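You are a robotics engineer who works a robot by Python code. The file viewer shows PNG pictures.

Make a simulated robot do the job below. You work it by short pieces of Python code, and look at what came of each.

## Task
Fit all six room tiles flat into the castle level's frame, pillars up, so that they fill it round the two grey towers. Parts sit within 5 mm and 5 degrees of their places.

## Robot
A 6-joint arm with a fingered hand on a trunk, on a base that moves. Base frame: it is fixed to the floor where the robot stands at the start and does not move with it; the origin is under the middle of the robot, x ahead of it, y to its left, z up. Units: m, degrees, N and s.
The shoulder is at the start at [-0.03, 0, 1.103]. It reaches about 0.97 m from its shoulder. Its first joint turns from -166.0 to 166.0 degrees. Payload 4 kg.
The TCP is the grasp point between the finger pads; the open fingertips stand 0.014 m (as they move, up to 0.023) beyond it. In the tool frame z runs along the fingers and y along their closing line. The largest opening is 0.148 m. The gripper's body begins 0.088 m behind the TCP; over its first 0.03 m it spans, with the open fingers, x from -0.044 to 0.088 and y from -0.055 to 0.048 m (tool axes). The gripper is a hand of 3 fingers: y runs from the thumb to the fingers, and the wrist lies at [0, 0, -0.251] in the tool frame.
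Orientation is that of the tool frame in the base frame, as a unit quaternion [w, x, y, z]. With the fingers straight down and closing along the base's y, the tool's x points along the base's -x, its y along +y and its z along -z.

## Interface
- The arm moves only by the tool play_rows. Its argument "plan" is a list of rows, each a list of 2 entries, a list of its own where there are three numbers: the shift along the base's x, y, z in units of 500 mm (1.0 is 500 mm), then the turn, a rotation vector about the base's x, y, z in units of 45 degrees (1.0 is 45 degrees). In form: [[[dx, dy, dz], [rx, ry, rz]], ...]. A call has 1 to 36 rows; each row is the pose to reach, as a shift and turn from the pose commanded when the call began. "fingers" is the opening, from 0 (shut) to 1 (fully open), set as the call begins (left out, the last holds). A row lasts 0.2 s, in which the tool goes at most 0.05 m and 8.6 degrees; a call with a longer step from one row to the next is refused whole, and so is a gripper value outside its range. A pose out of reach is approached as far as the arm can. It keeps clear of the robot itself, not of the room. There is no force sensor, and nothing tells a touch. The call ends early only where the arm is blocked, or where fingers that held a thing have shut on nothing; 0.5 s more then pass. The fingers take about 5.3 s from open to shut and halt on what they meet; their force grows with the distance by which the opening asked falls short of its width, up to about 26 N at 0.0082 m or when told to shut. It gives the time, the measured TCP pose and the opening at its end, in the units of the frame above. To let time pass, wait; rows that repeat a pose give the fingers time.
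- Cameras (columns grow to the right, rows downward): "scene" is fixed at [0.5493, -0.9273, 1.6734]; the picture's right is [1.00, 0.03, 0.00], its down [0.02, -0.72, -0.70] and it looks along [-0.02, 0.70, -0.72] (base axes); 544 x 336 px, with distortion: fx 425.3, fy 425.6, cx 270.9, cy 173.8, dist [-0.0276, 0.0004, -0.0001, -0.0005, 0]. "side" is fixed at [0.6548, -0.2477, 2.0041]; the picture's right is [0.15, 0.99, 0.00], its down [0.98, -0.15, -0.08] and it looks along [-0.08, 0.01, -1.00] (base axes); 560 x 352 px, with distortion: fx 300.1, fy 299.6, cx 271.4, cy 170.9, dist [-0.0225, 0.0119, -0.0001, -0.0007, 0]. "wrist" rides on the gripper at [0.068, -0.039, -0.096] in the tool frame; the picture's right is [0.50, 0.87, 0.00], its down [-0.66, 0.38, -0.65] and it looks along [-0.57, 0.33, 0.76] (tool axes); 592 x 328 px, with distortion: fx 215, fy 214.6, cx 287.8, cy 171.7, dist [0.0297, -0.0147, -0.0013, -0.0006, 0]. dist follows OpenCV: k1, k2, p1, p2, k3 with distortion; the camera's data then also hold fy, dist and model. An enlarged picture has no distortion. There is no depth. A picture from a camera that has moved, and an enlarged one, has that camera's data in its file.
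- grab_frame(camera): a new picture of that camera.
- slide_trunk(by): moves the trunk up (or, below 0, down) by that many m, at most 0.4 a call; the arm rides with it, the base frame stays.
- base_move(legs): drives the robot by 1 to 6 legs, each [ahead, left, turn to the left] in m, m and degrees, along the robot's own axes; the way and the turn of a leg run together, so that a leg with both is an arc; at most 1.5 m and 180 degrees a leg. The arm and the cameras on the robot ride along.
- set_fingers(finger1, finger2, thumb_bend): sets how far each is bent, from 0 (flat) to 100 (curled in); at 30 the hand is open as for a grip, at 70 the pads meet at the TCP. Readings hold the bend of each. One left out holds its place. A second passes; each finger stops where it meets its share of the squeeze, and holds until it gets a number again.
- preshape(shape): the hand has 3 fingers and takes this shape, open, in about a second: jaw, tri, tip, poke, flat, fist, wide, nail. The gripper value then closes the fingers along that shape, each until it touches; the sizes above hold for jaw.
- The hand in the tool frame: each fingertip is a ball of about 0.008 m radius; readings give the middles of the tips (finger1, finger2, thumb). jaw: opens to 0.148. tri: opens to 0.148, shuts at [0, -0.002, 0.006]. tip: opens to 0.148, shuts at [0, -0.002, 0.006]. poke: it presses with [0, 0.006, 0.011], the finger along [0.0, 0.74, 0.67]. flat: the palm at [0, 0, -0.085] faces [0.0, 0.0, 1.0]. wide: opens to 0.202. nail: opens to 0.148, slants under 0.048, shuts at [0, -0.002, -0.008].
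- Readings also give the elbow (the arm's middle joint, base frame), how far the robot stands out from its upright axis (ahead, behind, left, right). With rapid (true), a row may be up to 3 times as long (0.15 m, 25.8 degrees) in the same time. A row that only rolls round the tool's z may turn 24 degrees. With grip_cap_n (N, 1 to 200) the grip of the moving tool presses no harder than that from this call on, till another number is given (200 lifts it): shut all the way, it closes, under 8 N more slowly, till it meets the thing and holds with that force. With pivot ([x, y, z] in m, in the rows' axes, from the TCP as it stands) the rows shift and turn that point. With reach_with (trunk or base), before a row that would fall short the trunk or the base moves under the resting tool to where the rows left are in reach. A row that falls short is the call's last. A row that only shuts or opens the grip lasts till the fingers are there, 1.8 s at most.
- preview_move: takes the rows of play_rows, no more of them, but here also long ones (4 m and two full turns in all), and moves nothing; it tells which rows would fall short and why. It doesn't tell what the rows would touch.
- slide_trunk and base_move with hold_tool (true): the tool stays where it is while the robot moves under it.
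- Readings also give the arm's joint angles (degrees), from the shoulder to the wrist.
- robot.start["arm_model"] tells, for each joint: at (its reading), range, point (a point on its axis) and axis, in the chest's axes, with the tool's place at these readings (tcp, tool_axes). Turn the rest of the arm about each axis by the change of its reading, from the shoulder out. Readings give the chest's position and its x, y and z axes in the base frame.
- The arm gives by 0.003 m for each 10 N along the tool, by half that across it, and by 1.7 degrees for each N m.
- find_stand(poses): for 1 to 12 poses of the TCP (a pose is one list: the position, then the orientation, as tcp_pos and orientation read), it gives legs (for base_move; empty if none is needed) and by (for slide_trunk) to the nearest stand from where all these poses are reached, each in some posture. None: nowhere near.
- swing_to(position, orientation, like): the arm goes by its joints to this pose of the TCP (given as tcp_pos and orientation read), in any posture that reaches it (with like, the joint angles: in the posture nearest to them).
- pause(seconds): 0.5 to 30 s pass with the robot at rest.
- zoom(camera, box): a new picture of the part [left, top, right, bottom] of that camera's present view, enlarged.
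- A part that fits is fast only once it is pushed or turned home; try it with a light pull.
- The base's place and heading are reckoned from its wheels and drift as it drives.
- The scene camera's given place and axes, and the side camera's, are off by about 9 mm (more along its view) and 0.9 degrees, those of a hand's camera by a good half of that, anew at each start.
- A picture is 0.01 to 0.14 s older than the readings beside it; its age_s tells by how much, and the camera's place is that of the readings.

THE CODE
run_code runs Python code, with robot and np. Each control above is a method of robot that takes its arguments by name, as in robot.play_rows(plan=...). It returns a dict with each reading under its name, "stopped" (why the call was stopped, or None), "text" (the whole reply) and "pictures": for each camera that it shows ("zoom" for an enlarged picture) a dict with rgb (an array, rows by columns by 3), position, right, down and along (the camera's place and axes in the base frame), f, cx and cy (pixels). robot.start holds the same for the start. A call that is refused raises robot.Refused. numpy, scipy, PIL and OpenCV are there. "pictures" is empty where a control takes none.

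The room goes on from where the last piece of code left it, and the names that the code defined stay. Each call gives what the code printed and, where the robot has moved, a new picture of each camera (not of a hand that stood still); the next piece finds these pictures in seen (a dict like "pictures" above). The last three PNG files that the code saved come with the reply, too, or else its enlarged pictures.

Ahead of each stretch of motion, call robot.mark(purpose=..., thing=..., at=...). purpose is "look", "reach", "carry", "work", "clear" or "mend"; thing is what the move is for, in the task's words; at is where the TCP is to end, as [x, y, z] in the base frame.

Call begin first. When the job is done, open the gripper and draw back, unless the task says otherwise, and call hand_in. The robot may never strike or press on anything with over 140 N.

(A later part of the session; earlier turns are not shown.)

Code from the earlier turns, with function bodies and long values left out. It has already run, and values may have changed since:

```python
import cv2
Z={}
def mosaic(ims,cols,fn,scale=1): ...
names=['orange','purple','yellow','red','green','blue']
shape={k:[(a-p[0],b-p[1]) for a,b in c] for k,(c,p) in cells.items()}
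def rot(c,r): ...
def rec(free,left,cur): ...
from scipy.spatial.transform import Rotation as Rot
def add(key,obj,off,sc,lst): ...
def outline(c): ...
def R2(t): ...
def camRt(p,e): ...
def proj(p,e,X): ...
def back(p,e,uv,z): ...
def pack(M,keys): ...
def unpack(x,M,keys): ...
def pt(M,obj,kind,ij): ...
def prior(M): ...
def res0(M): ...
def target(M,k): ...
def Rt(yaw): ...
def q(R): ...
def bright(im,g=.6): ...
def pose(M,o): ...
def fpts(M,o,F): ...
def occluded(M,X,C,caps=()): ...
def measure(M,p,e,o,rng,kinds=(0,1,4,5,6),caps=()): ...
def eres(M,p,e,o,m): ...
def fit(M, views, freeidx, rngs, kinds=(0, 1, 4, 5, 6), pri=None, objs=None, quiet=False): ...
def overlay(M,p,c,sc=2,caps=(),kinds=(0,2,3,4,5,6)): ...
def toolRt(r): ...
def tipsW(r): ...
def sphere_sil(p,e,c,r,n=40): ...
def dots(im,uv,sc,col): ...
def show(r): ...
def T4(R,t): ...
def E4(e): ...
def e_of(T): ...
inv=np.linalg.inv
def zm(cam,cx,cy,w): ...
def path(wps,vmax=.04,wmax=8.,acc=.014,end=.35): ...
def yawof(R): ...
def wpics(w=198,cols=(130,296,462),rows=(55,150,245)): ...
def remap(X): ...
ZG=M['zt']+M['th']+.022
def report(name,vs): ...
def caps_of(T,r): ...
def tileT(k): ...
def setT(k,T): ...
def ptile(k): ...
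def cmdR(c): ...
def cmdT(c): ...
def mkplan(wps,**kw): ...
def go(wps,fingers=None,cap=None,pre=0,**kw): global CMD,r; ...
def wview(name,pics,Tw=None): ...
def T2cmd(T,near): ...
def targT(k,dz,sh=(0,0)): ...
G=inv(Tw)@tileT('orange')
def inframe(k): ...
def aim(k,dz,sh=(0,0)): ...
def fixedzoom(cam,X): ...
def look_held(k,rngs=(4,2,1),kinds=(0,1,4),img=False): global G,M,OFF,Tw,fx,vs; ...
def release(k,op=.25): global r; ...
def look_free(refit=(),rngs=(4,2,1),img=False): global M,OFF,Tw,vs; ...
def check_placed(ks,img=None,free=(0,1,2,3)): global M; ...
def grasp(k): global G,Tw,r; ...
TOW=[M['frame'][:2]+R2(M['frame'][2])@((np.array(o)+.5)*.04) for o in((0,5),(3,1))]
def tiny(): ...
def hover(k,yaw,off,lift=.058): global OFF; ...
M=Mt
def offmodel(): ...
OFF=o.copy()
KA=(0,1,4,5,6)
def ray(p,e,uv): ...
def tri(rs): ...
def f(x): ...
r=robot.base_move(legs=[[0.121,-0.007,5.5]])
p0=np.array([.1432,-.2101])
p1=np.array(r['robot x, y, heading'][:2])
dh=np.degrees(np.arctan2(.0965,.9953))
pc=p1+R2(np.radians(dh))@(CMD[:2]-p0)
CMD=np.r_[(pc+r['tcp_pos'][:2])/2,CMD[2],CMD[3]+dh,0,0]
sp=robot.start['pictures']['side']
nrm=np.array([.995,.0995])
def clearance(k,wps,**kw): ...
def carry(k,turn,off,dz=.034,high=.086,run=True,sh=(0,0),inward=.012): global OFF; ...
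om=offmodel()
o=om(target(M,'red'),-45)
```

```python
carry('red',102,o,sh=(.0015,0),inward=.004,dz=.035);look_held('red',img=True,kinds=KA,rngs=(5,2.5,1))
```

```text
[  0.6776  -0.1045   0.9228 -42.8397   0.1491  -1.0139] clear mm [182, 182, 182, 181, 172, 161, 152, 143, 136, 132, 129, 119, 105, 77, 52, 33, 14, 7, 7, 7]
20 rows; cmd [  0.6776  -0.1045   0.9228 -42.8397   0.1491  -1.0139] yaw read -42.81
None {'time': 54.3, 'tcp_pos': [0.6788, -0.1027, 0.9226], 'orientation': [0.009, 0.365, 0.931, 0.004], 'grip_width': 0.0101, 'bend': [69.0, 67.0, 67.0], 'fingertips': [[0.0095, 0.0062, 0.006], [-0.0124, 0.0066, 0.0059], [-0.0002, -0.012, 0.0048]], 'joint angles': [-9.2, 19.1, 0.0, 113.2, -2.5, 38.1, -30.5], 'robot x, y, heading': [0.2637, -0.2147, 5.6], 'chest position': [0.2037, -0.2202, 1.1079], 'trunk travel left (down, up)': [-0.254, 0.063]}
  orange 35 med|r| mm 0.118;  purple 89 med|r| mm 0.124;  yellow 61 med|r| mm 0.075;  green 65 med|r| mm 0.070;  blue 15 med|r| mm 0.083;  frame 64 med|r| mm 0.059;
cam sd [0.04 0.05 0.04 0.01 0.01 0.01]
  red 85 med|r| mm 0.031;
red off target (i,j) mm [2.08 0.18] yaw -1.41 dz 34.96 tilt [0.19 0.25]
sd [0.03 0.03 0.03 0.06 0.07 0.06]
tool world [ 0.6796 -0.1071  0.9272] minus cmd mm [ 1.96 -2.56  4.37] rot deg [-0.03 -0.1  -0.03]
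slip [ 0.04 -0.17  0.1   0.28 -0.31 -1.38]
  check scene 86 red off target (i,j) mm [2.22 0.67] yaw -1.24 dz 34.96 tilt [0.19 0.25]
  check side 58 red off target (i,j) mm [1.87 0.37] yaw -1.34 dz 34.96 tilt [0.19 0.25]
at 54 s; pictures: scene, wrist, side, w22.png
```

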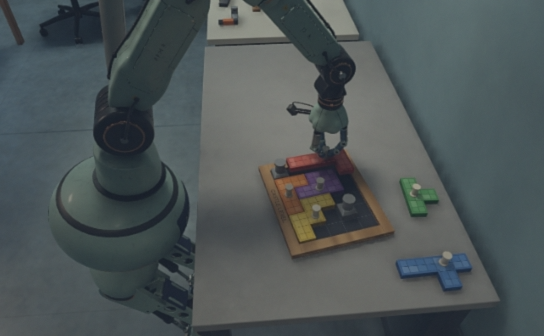

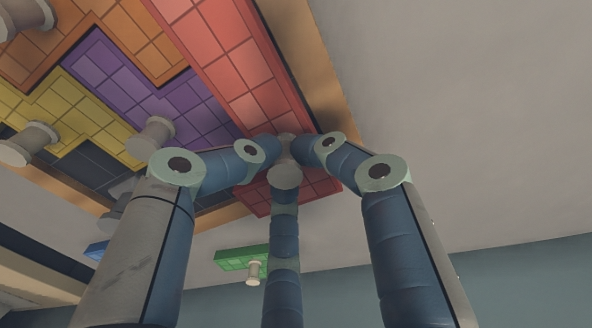

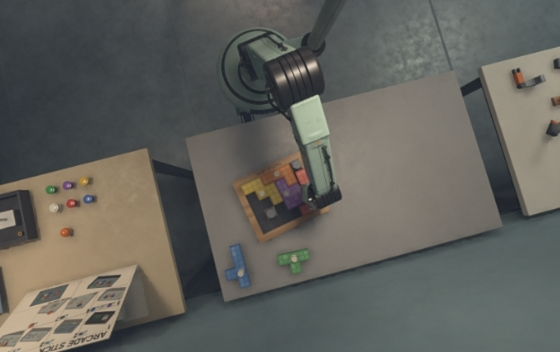

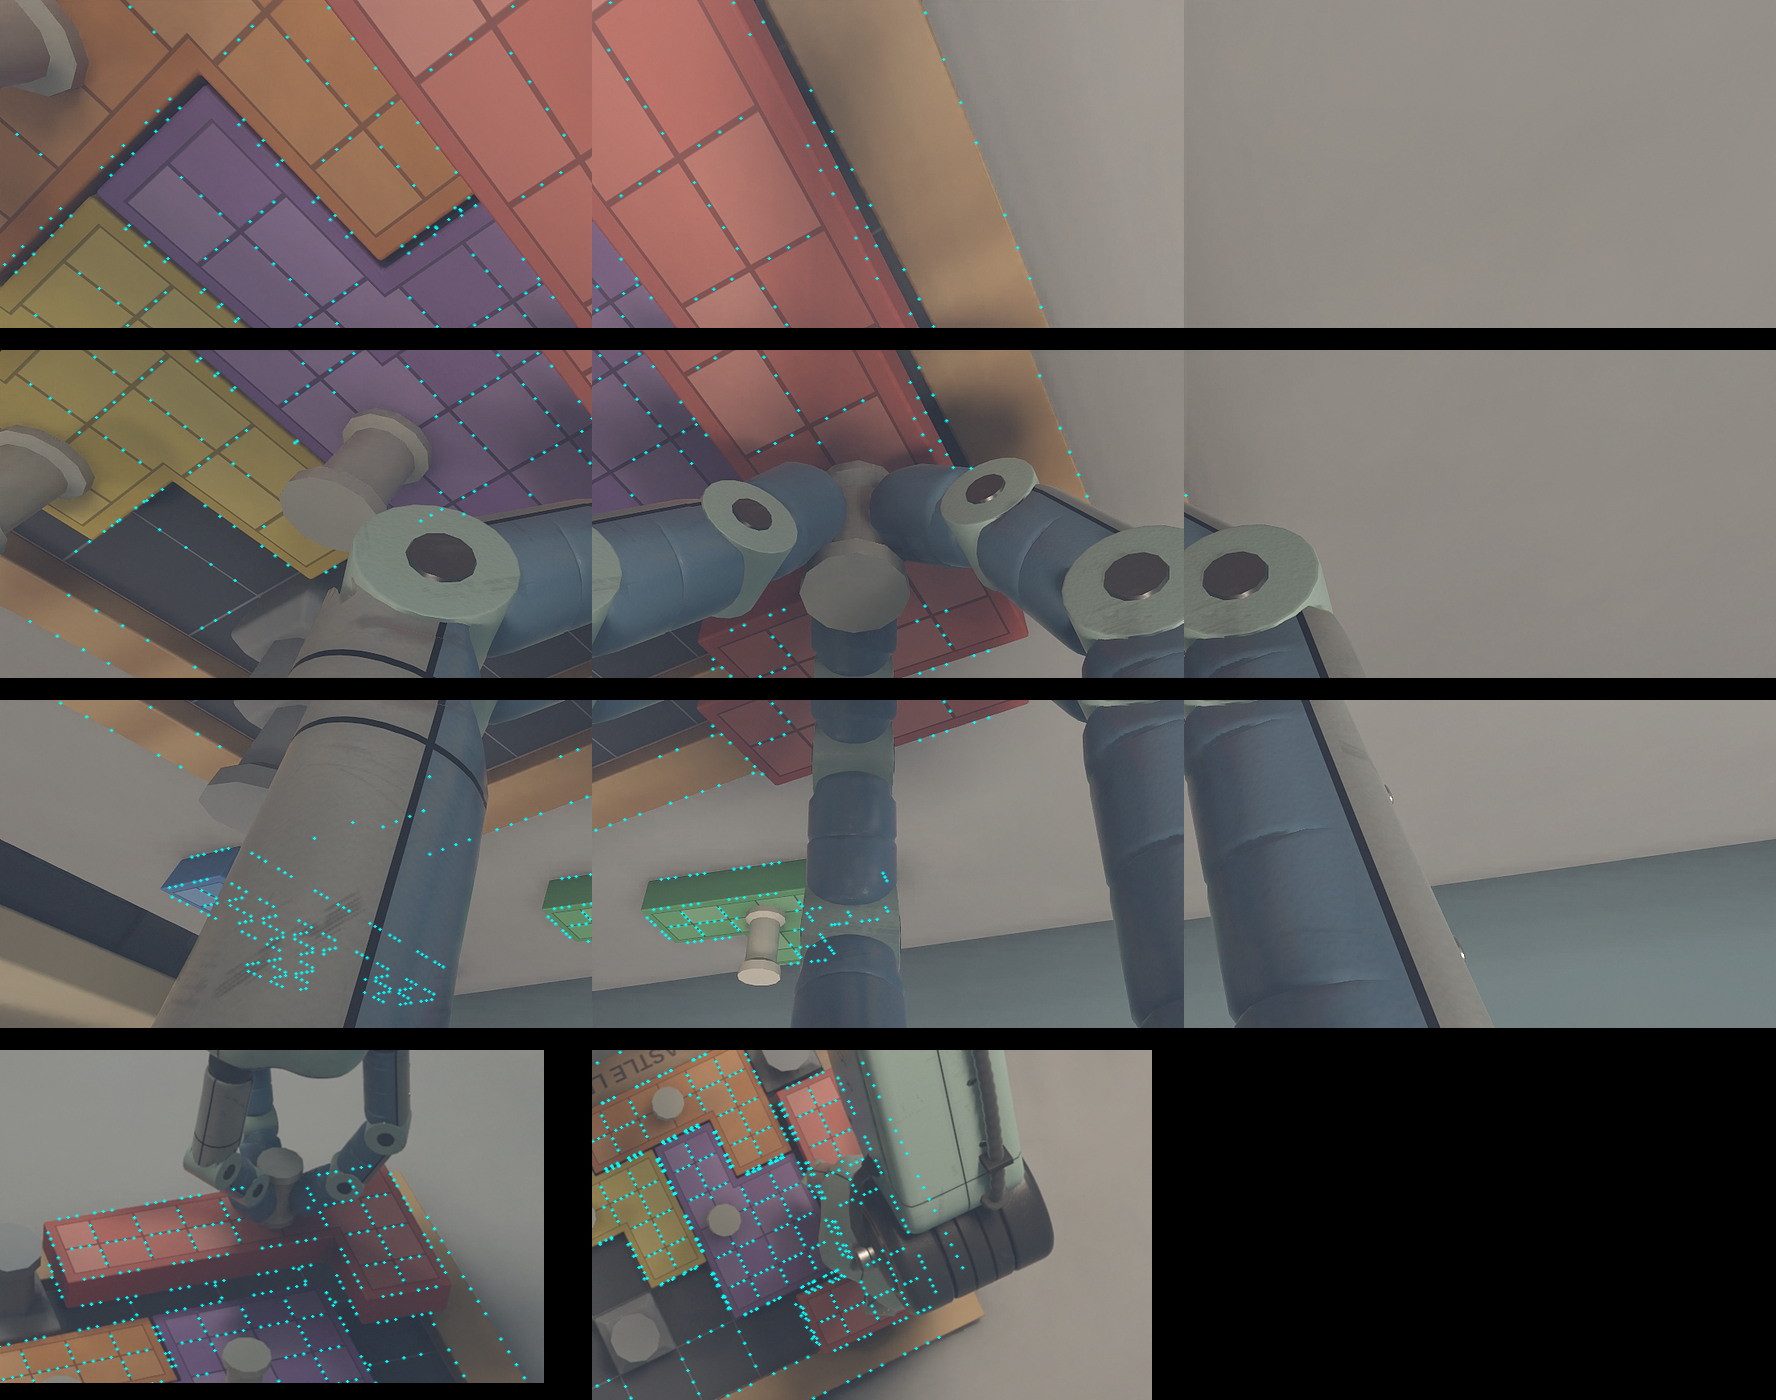

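```python
go([aim('red',.031,(0,-.0002)),aim('red',.0198,(0,-.0002))],vmax=.005,acc=.005)
look_held('red',rngs=(2.5,1),kinds=KA);tiny()
```

```text
5 rows; cmd [  0.6756  -0.1054   0.9077 -41.4288  -0.008   -1.2703] yaw read -41.58
None {'time': 55.5, 'tcp_pos': [0.676, -0.1027, 0.9081], 'orientation': [0.007, 0.355, 0.935, 0.005], 'grip_width': 0.0104, 'bend': [68.0, 67.0, 67.0], 'fingertips': [[0.0095, 0.0062, 0.006], [-0.0123, 0.0069, 0.0059], [0.0002, -0.011, 0.0051]], 'joint angles': [-9.1, 20.3, 0.0, 114.2, -2.6, 35.8, -31.8], 'robot x, y, heading': [0.2637, -0.2147, 5.6], 'chest position': [0.2039, -0.2202, 1.1079], 'trunk travel left (down, up)': [-0.254, 0.063]}
  orange 35 med|r| mm 0.054;  purple 90 med|r| mm 0.062;  yellow 48 med|r| mm 0.064;  green 80 med|r| mm 0.077;  blue 23 med|r| mm 0.170;  frame 63 med|r| mm 0.152;
cam sd [0.04 0.04 0.04 0.01 0.01 0.01]
  red 82 med|r| mm 0.029;
red off target (i,j) mm [-0.62  0.58] yaw -0.20 dz 21.20 tilt [-1.07  2.96]
sd [0.03 0.03 0.03 0.07 0.07 0.05]
tool world [ 0.6771 -0.1075  0.9133] minus cmd mm [ 1.47 -2.08  5.62] rot deg [ 0.17  0.12 -0.13]
slip [ 0.09  0.23  0.15  2.99  0.44 -0.1 ]
  check scene 88 red off target (i,j) mm [-0.61  0.93] yaw 0.15 dz 21.20 tilt [-1.07  2.96]
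  check side 58 red off target (i,j) mm [-0.86  0.61] yaw -0.09 dz 21.20 tilt [-1.07  2.96]
at 56 s; pictures: scene, wrist, side, v24.png
```

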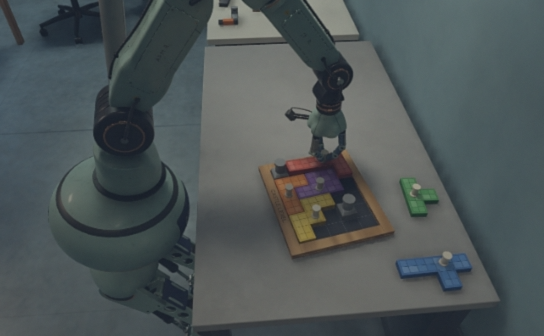

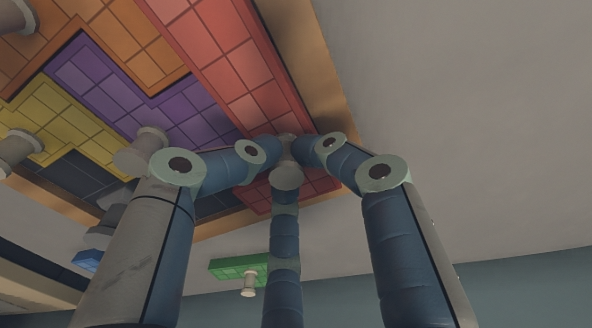

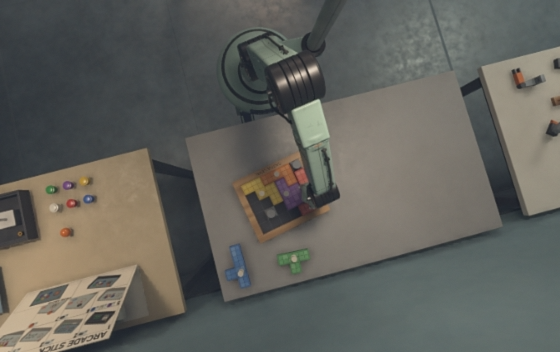

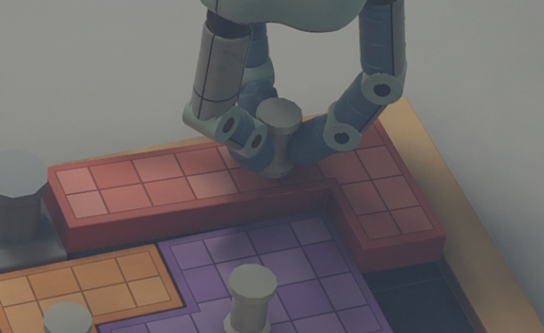

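```python
def fpt(i,j,z): return np.r_[M['frame'][:2]+R2(M['frame'][2])@(np.array([i,j])*.04),M['zt']+z]
ims=[]
for c in('scene','side'):
    p,key,_=fixedzoom(c,fpt(1,5.5,.025));u=proj(p,M[key],fpt(1,5.5,.025))[0];sc=6
    im=cv2.resize(bright(p['rgb'],.55),None,fx=sc,fy=sc,interpolation=cv2.INTER_CUBIC)
    for z,col in((.025,(0,255,255)),):
        dots(im,proj(p,M[key],np.array([fpt(1,j,z) for j in np.linspace(5,6,8)]+[fpt(i,5,z) for i in np.linspace(0,1,8)]+[fpt(i,6,z) for i in np.linspace(0,1,8)]+[fpt(0,j,z) for j in np.linspace(5,6,8)])),sc,col)
    x,y=(u*sc).astype(int);ims.append(im[max(y-480,0):y+480,max(x-550,0):x+450])
mosaic(ims,2,'tower.png')
ims=[]
for k in[('scene','f3'),('side','f2')]:
    p=Z[k];key=k[0];u=proj(p,M[key],fpt(3.5,1.5,.02))[0];sc=6
    im=cv2.resize(bright(p['rgb'],.55),None,fx=sc,fy=sc,interpolation=cv2.INTER_CUBIC)
    for z,col in((.025,(0,255,255)),(.0088,(255,0,0))):
        dots(im,proj(p,M[key],np.array([fpt(i,j,z) for i in(3,4) for j in np.linspace(1,2,8)]+[fpt(i,j,z) for j in(1,2) for i in np.linspace(3,4,8)])),sc,col)
    x,y=(u*sc).astype(int);ims.append(im[max(y-480,0):y+480,max(x-500,0):x+500])
mosaic(ims,2,'tower2.png')
```

```text
at 56 s; pictures: tower.png, tower2.png
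```

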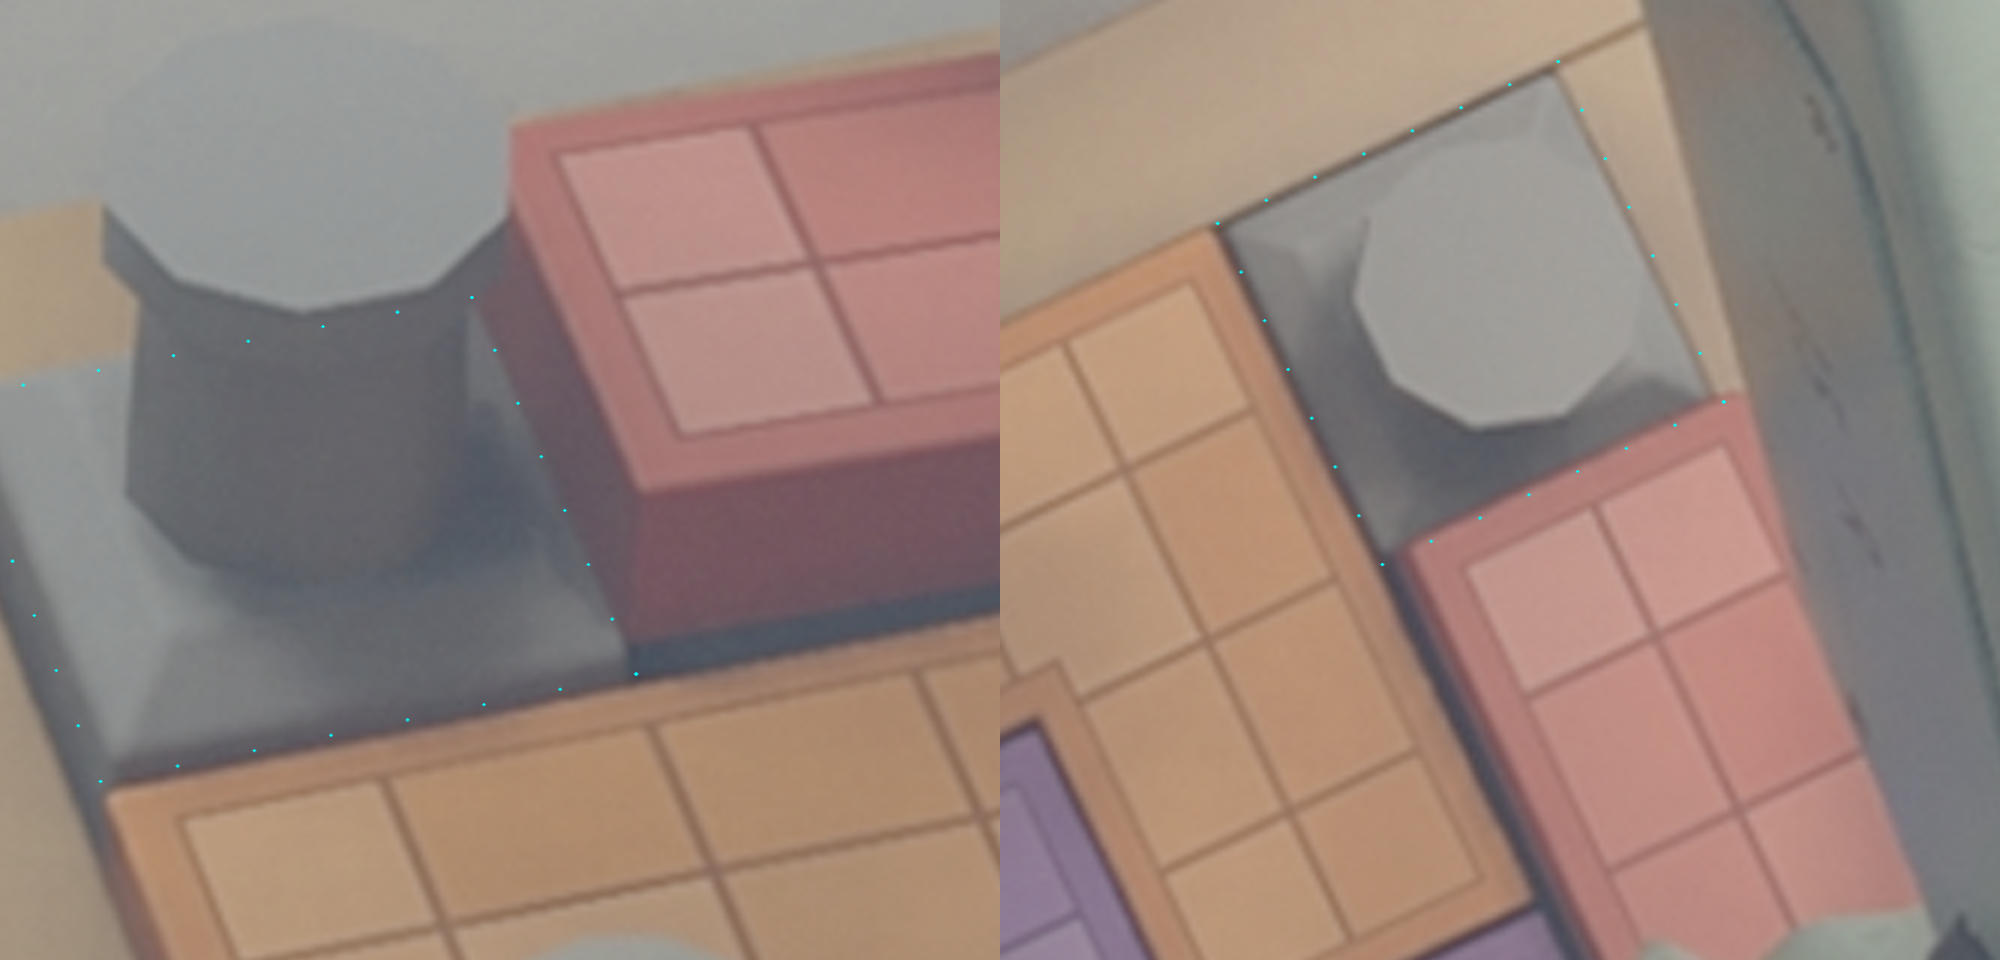

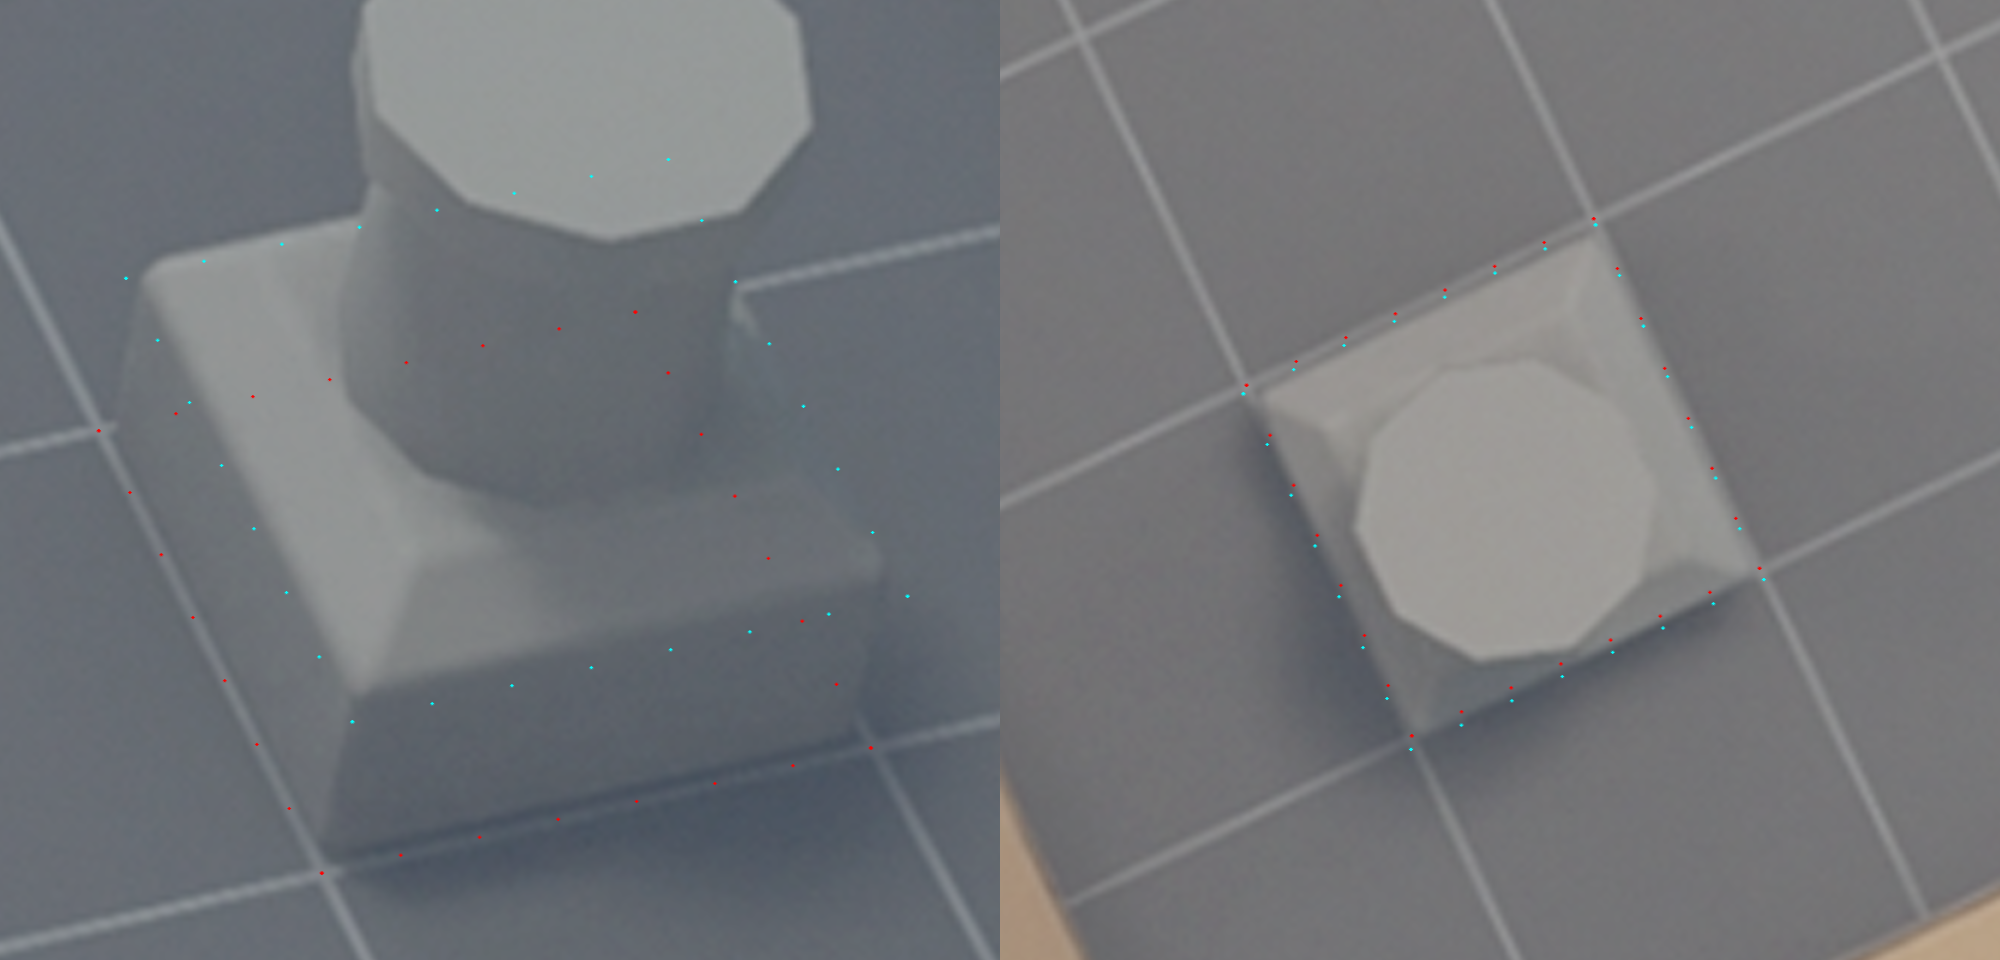

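```python
def bottom(k):
    T=tileT(k);b=T[:3,:3]@[0,0,-M['th']]+T[:3,3];return R2(-M['frame'][2])@(b[:2]-target(M,k)[:2])
print(bottom('red'))
sh=np.array([.0002,-.0002])
w1=CMD+np.r_[R2(M['frame'][2])@(sh-bottom('red')),.002,0,0,0];w2=aim('red',.0205,sh);print(CMD,w1,w2)
robot.mark(purpose='mend',thing='red room tile',at=[float(v) for v in w2[:3]])
go([w1,w2],vmax=.002,wmax=1.5,acc=.004)
look_held('red',rngs=(2.5,1),kinds=KA);print(bottom('red'));tiny()
```

```text
[-0.0015  0.0005]
[  0.6756  -0.1054   0.9077 -41.4288  -0.008   -1.2703] [  0.6775  -0.1056   0.9097 -41.4288  -0.008   -1.2703] [  0.6756  -0.1063   0.9069 -41.2362   1.073   -4.2269]
4 rows; cmd [  0.6756  -0.1063   0.9069 -41.2362   1.073   -4.2269] yaw read -41.54
None {'time': 56.6, 'tcp_pos': [0.6759, -0.1038, 0.9069], 'orientation': [0.031, 0.355, 0.934, 0.023], 'grip_width': 0.0104, 'bend': [68.0, 67.0, 67.0], 'fingertips': [[0.0095, 0.0062, 0.006], [-0.0123, 0.0069, 0.0059], [0.0002, -0.011, 0.0051]], 'joint angles': [-8.8, 19.0, 0.0, 117.2, -2.4, 30.9, -32.1], 'robot x, y, heading': [0.2637, -0.2147, 5.6], 'chest position': [0.2036, -0.2202, 1.1079], 'trunk travel left (down, up)': [-0.254, 0.063]}
  orange 32 med|r| mm 0.056;  purple 89 med|r| mm 0.050;  yellow 41 med|r| mm 0.122;  green 75 med|r| mm 0.093;  blue 24 med|r| mm 0.246;  frame 59 med|r| mm 0.150;
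cam sd [0.04 0.04 0.04 0.01 0.01 0.01]
  red 77 med|r| mm 0.030;
red off target (i,j) mm [-0.14 -0.19] yaw -0.47 dz 19.91 tilt [ 0.45 -1.68]
sd [0.03 0.03 0.03 0.07 0.07 0.06]
tool world [ 0.6765 -0.1085  0.912 ] minus cmd mm [ 0.92 -2.22  5.1 ] rot deg [ 0.12  0.05 -0.36]
slip [ 0.01 -0.21 -0.08 -1.69 -0.04 -0.23]
  check scene 91 red off target (i,j) mm [-0.29 -0.12] yaw -0.25 dz 19.91 tilt [ 0.45 -1.68]
  check side 62 red off target (i,j) mm [-0.38 -0.06] yaw -0.36 dz 19.91 tilt [ 0.45 -1.68]
[ 0.0003 -0.0002]
at 57 s; pictures: scene, wrist, side, v25.png
```

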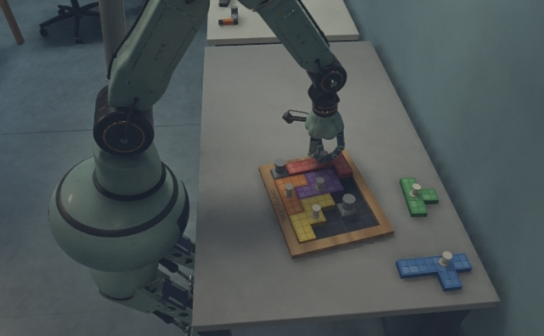

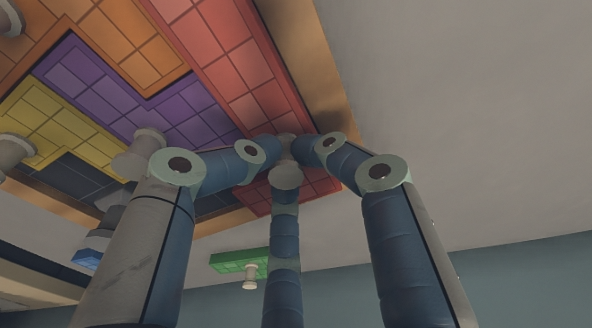

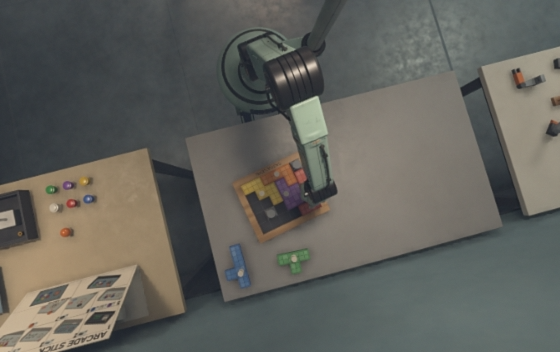

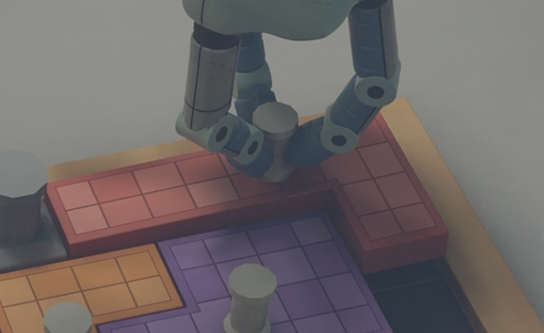

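```python
sh=(-.0001,-.0003)
w=aim('red',.013,sh)
robot.mark(purpose='carry',thing='red room tile',at=[float(w[0]),float(w[1]),float(w[2]-.0045)])
go([aim('red',.0195,sh),w],vmax=.003,wmax=1.5,acc=.004)
look_held('red',rngs=(2.5,1),kinds=KA);print(bottom('red'));tiny()
```

```text
5 rows; cmd [  0.6763  -0.1062   0.9001 -40.7669   0.64    -2.5386] yaw read -40.98
None {'time': 58.0, 'tcp_pos': [0.676, -0.1042, 0.9006], 'orientation': [0.019, 0.35, 0.936, 0.014], 'grip_width': 0.0104, 'bend': [68.0, 67.0, 67.0], 'fingertips': [[0.0095, 0.0062, 0.006], [-0.0123, 0.0069, 0.0059], [0.0002, -0.011, 0.0051]], 'joint angles': [-8.8, 20.5, 0.0, 115.7, -2.4, 32.4, -32.6], 'robot x, y, heading': [0.2637, -0.2147, 5.6], 'chest position': [0.2036, -0.2203, 1.1079], 'trunk travel left (down, up)': [-0.254, 0.063]}
  orange 36 med|r| mm 0.091;  purple 88 med|r| mm 0.062;  yellow 35 med|r| mm 0.122;  green 82 med|r| mm 0.122;  blue 26 med|r| mm 0.193;  frame 63 med|r| mm 0.095;
cam sd [0.04 0.04 0.03 0.01 0.01 0.01]
  red 80 med|r| mm 0.031;
red off target (i,j) mm [ 0.62 -0.83] yaw 0.04 dz 13.86 tilt [-0.02 -0.26]
sd [0.03 0.03 0.03 0.07 0.06 0.06]
tool world [ 0.6779 -0.1087  0.906 ] minus cmd mm [ 1.67 -2.51  5.97] rot deg [ 0.09 -0.18 -0.32]
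slip [ 0.   -0.   -0.01 -0.03  0.01 -0.01]
  check scene 91 red off target (i,j) mm [ 0.7  -0.51] yaw 0.27 dz 13.86 tilt [-0.02 -0.26]
  check side 64 red off target (i,j) mm [ 0.37 -0.7 ] yaw 0.13 dz 13.86 tilt [-0.02 -0.26]
[ 0.0007 -0.0009]
at 58 s; pictures: scene, wrist, side, v26.png
```

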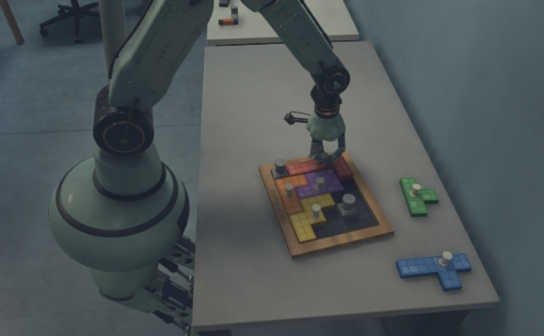

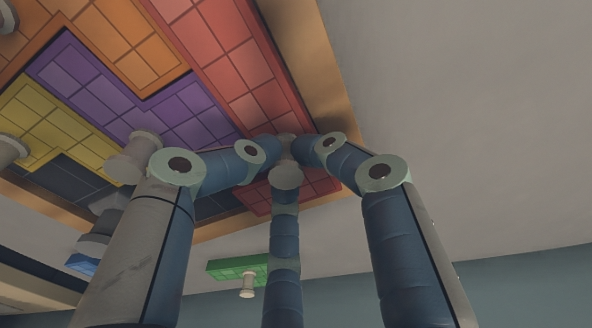

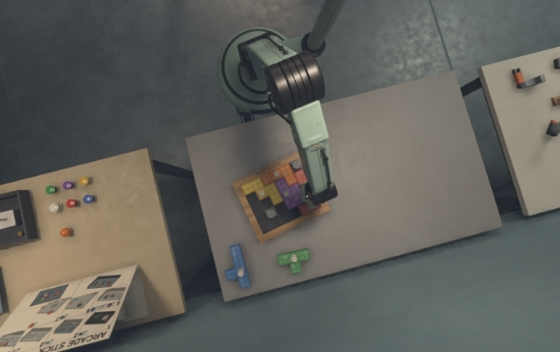

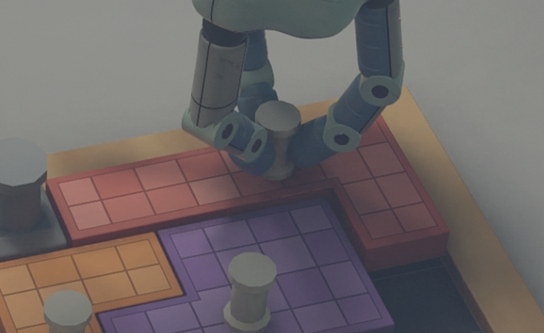

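```python
go([aim('red',.0084,(.0002,.0002))],vmax=.003,acc=.004)
look_held('red',rngs=(2.5,1),kinds=KA);print(bottom('red'));tiny()
```

```text
3 rows; cmd [  0.6757  -0.1054   0.8946 -40.8057   0.6625  -2.2802] yaw read -40.98
None {'time': 59.0, 'tcp_pos': [0.6762, -0.1042, 0.8964], 'orientation': [0.016, 0.35, 0.936, 0.012], 'grip_width': 0.0105, 'bend': [68.0, 67.0, 67.0], 'fingertips': [[0.0095, 0.0062, 0.006], [-0.0123, 0.0069, 0.0059], [0.0002, -0.011, 0.0051]], 'joint angles': [-8.8, 21.3, 0.0, 115.4, -2.2, 32.5, -32.7], 'robot x, y, heading': [0.2637, -0.2147, 5.6], 'chest position': [0.2036, -0.2203, 1.1079], 'trunk travel left (down, up)': [-0.254, 0.063]}
  orange 33 med|r| mm 0.099;  purple 83 med|r| mm 0.070;  yellow 30 med|r| mm 0.094;  green 81 med|r| mm 0.112;  blue 26 med|r| mm 0.261;  frame 54 med|r| mm 0.080;
cam sd [0.04 0.04 0.03 0.01 0.01 0.01]
  red 78 med|r| mm 0.030;
red off target (i,j) mm [0.19 0.1 ] yaw 0.36 dz 8.74 tilt [-0.    0.13]
sd [0.03 0.03 0.03 0.07 0.07 0.06]
tool world [ 0.6775 -0.108   0.9007] minus cmd mm [ 1.8  -2.66  6.12] rot deg [ 0.03  0.09 -0.28]
slip [ 0.08 -0.01  0.19 -0.15 -0.01  0.32]
  check scene 90 red off target (i,j) mm [0.21 0.43] yaw 0.55 dz 8.74 tilt [-0.    0.13]
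  check side 62 red off target (i,j) mm [-0.02  0.26] yaw 0.43 dz 8.74 tilt [-0.    0.13]
[0.0002 0.0001]
at 59 s; pictures: scene, wrist, side, v27.png
```

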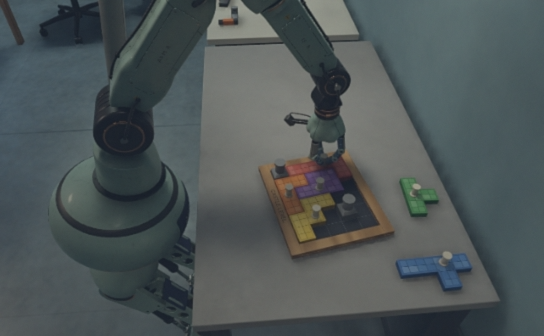

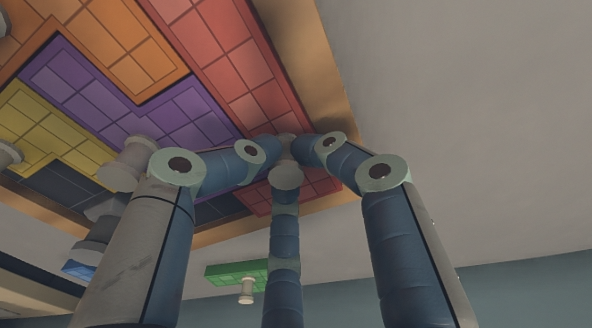

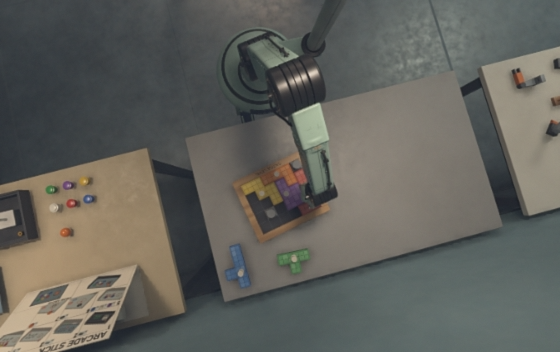

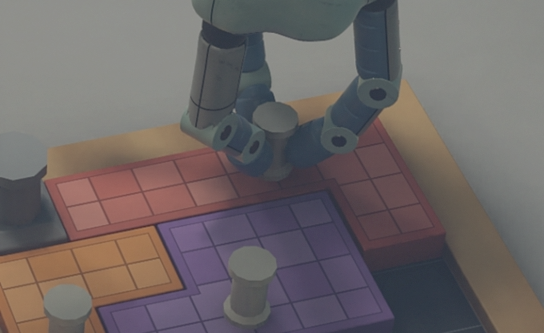

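```python
release('red')
om=offmodel();o=om(M['green'],-42);o[2]=.005
hover('green',-42.,o,lift=.055)
check_placed(['red','purple','yellow','orange'],'p4.png')
for k in['red','yellow','purple','orange']:M[k][3]=.00895
look_free(rngs=(5,2.5,1),img=True)
```

```text
None {'time': 60.1, 'tcp_pos': [0.6755, -0.1037, 0.8942], 'orientation': [0.016, 0.352, 0.936, 0.011], 'grip_width': 0.0369, 'bend': [60.0, 60.0, 60.0], 'fingertips': [[0.0227, 0.0139, 0.0063], [-0.0234, 0.0136, 0.0053], [0.0001, -0.0265, 0.0064]], 'joint angles': [-8.8, 21.4, 0.0, 115.4, -2.2, 32.3, -32.7], 'robot x, y, heading': [0.2637, -0.2147, 5.6], 'chest position': [0.2036, -0.2203, 1.1079], 'trunk travel left (down, up)': [-0.254, 0.063]}
offmodel [-0.001   0.0017 -0.0023  0.0008 -0.0049 -0.0061 -0.0006 -0.0027 -0.0035] res 0.41
12 rows; cmd [  0.8975  -0.202    0.9241 -42.       0.       0.    ] yaw read -42.09
None {'time': 63.0, 'tcp_pos': [0.8982, -0.2007, 0.9238], 'orientation': [0.0, 0.359, 0.933, -0.002], 'grip_width': 0.037, 'bend': [60.0, 60.0, 61.0], 'fingertips': [[0.0227, 0.0139, 0.0063], [-0.0234, 0.0136, 0.0053], [0.0001, -0.0265, 0.0064]], 'joint angles': [4.2, 47.9, 0.0, 56.8, 0.5, 66.7, -46.8], 'robot x, y, heading': [0.2637, -0.2147, 5.6], 'chest position': [0.2037, -0.2202, 1.1079], 'trunk travel left (down, up)': [-0.254, 0.063]}
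  orange 381 med|r| mm 0.034;  purple 393 med|r| mm 0.039;  yellow 710 med|r| mm 0.060;  red 584 med|r| mm 0.079;  frame 452 med|r| mm 0.159;
red off target (i,j) mm [-0.    0.26] yaw 0.40 dz 9.20 tilt [0. 0.]
purple off target (i,j) mm [-0.34  0.95] yaw -0.05 dz 8.28 tilt [0. 0.]
yellow off target (i,j) mm [0.11 0.49] yaw 0.61 dz 8.94 tilt [0. 0.]
orange off target (i,j) mm [-0.52  0.12] yaw 0.02 dz 8.96 tilt [0. 0.]
picture shifts (mrad) [array([0.2 , 0.04]), array([-0.15,  0.19]), array([0.12, 0.04]), array([-0.04,  0.14]), array([-0.03, -0.02]), array([-0.01,  0.09]), array([ 0.09, -0.02]), array([-0.19,  0.1 ])]
  green 87 med|r| mm 0.023;  blue 48 med|r| mm 0.028;
cam sd [0.08 0.14 0.07 0.05 0.02 0.01]
tool world [ 0.8974 -0.2059  0.9301] minus cmd mm [-0.06 -3.86  6.01] rot deg [-0.14 -0.06  0.1 ]
at 63 s; pictures: scene, wrist, side, p4.png, w27.png
```

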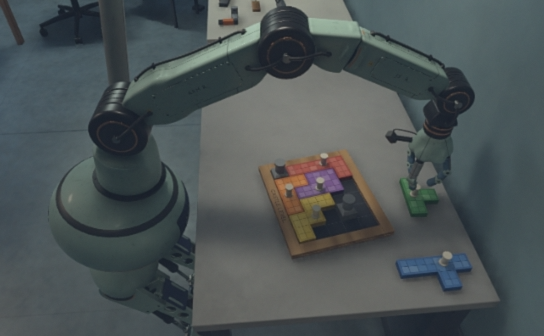

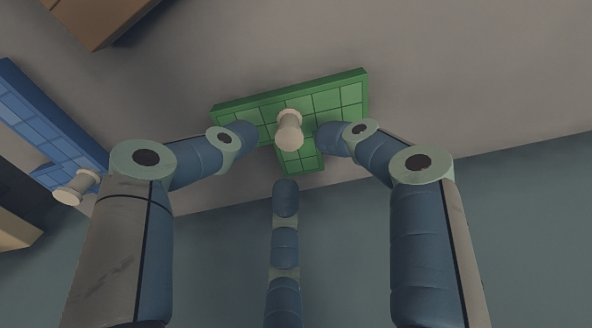

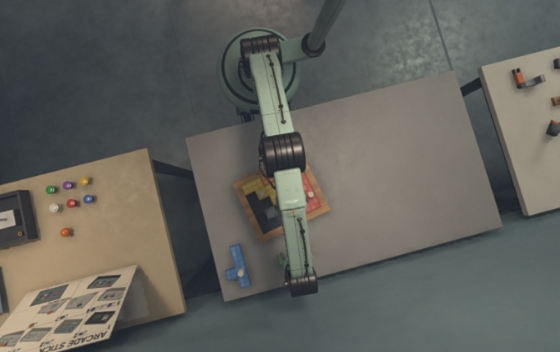

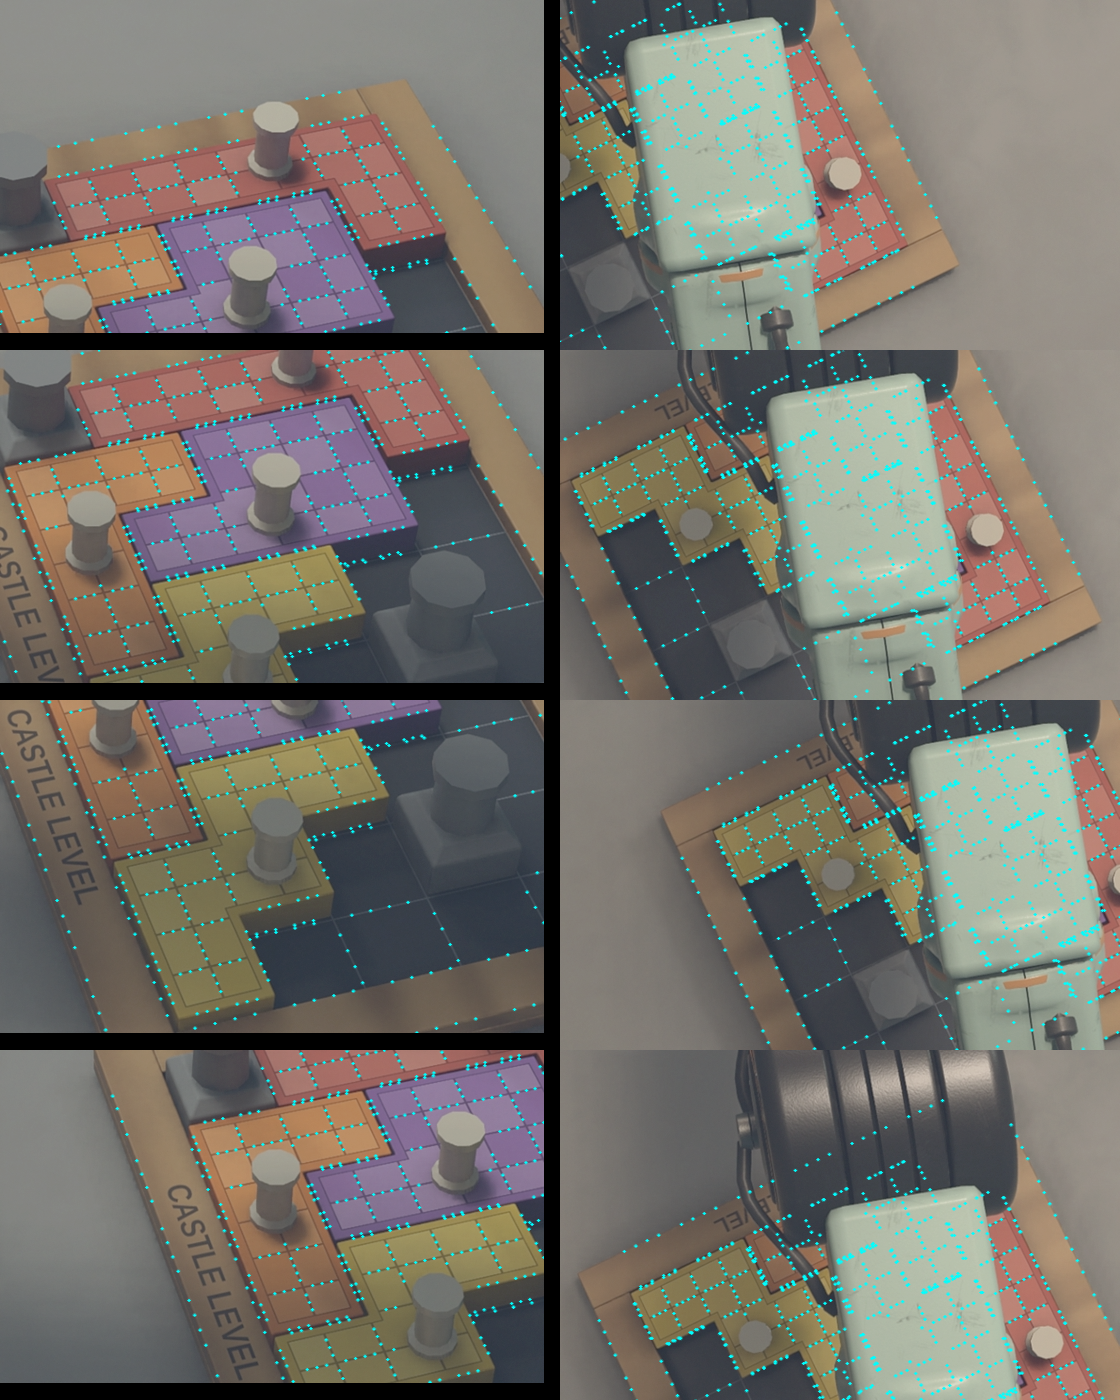

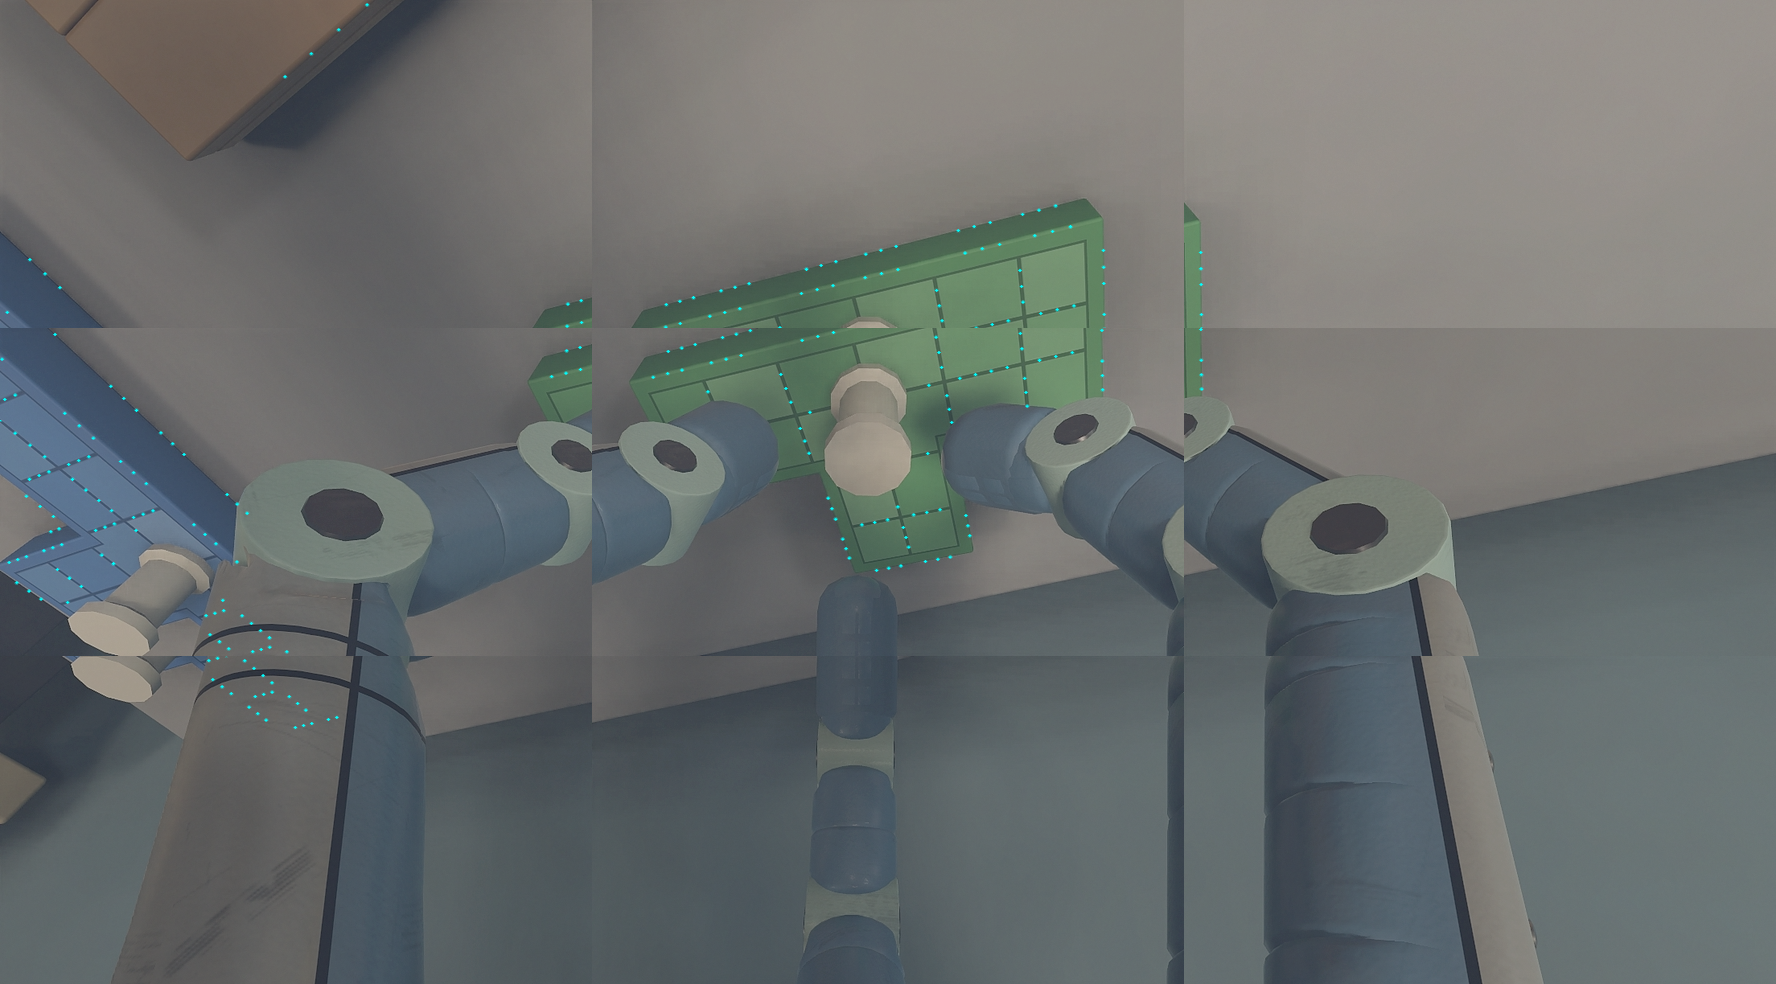

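```python
def setoff(k,i,j,yaw,dz=.00895):
    t=target(M,k);M[k]=np.r_[t[:2]+R2(M['frame'][2])@(np.array([i,j])*1e-3),t[2]+np.radians(yaw),dz,0,0]
setoff('purple',-.55,.22,-.09);setoff('red',.03,.33,.4)
_fit=fit
def fit2(M,*a,**k):
    try: return _fit(M,*a,**k)
    except ValueError as ex: print('no features',ex);fit.sd=np.zeros(6);fit.ms=[];return M
fit=fit2
grasp('green');tiny()
om=offmodel();o=om(target(M,'green'),-208);o[2]=.0045;print(o)
carry('green',-166,o,run=False,sh=(.0007,.0007),inward=0,dz=.036,high=.08)
```

```text
4 rows; cmd [  0.8983  -0.2016   0.8876 -42.       0.0704   0.0299] yaw read -42.09
None {'time': 64.3, 'tcp_pos': [0.8987, -0.1997, 0.8871], 'orientation': [0.0, 0.359, 0.933, -0.002], 'grip_width': 0.037, 'bend': [60.0, 60.0, 61.0], 'fingertips': [[0.0227, 0.0139, 0.0063], [-0.0234, 0.0136, 0.0053], [0.0001, -0.0265, 0.0064]], 'joint angles': [4.2, 50.6, 0.0, 57.8, 0.5, 63.0, -46.8], 'robot x, y, heading': [0.2637, -0.2147, 5.6], 'chest position': [0.2035, -0.2203, 1.1079], 'trunk travel left (down, up)': [-0.254, 0.063]}
None {'time': 65.8, 'tcp_pos': [0.8988, -0.1996, 0.8867], 'orientation': [0.0, 0.359, 0.933, -0.002], 'grip_width': 0.0095, 'bend': [67.0, 67.0, 69.0], 'fingertips': [[0.012, 0.0072, 0.0048], [-0.0126, 0.0068, 0.0053], [-0.0004, -0.0083, 0.0052]], 'joint angles': [4.2, 50.6, 0.0, 57.8, 0.5, 63.0, -46.8], 'robot x, y, heading': [0.2637, -0.2147, 5.6], 'chest position': [0.2036, -0.2203, 1.1079], 'trunk travel left (down, up)': [-0.254, 0.063]}
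  blue 48 med|r| mm 0.022;
cam sd [0.75 0.63 0.39 0.1  0.13 0.12]
  green 60 med|r| mm 0.008;
green off target (i,j) mm [145.5  -33.01] yaw 165.72 dz 2.15 tilt [-0.9   0.99]
sd [0.04 0.04 0.06 0.06 0.11 0.05]
tool world [ 0.8979 -0.2045  0.8936] minus cmd mm [-0.38 -2.89  5.99] rot deg [-0.09  0.05  0.09]
slip [ 1.54  1.53  1.18 -0.77  0.98 -0.39]
  check scene 7 green off target (i,j) mm [155.23   7.26] yaw 165.85 dz 2.15 tilt [-0.9   0.99]
  check side 14 green off target (i,j) mm [145.57 -34.13] yaw 165.56 dz 2.15 tilt [-0.9   0.99]
[[-0.7162  0.6979 -0.0016  0.0003]
 [ 0.6978  0.716   0.022   0.0025]
 [ 0.0165  0.0147 -0.9998  0.0193]
 [ 0.      0.      0.      1.    ]]
offmodel [-0.0009  0.0016 -0.0027  0.0009 -0.0049 -0.0064 -0.0008 -0.0026 -0.0049] res 0.43
[-0.0027 -0.0041  0.0045]
[   0.7548   -0.2049    0.9229 -207.6258   -1.0766    0.6675] clear mm [130, 130, 130, 131, 117, 104, 92, 81, 72, 65, 61, 55, 47, 41, 38, 38, 34, 24, 19, 18, 18, 17, 15, 10, 6, 6, 6]
every row is in reach
fingertips at the last pose, as now bent (base frame): [[0.762, -0.215, 0.918], [0.741, -0.204, 0.918], [0.758, -0.196, 0.918]]
at 66 s; pictures: scene, wrist, side, v29.png
```

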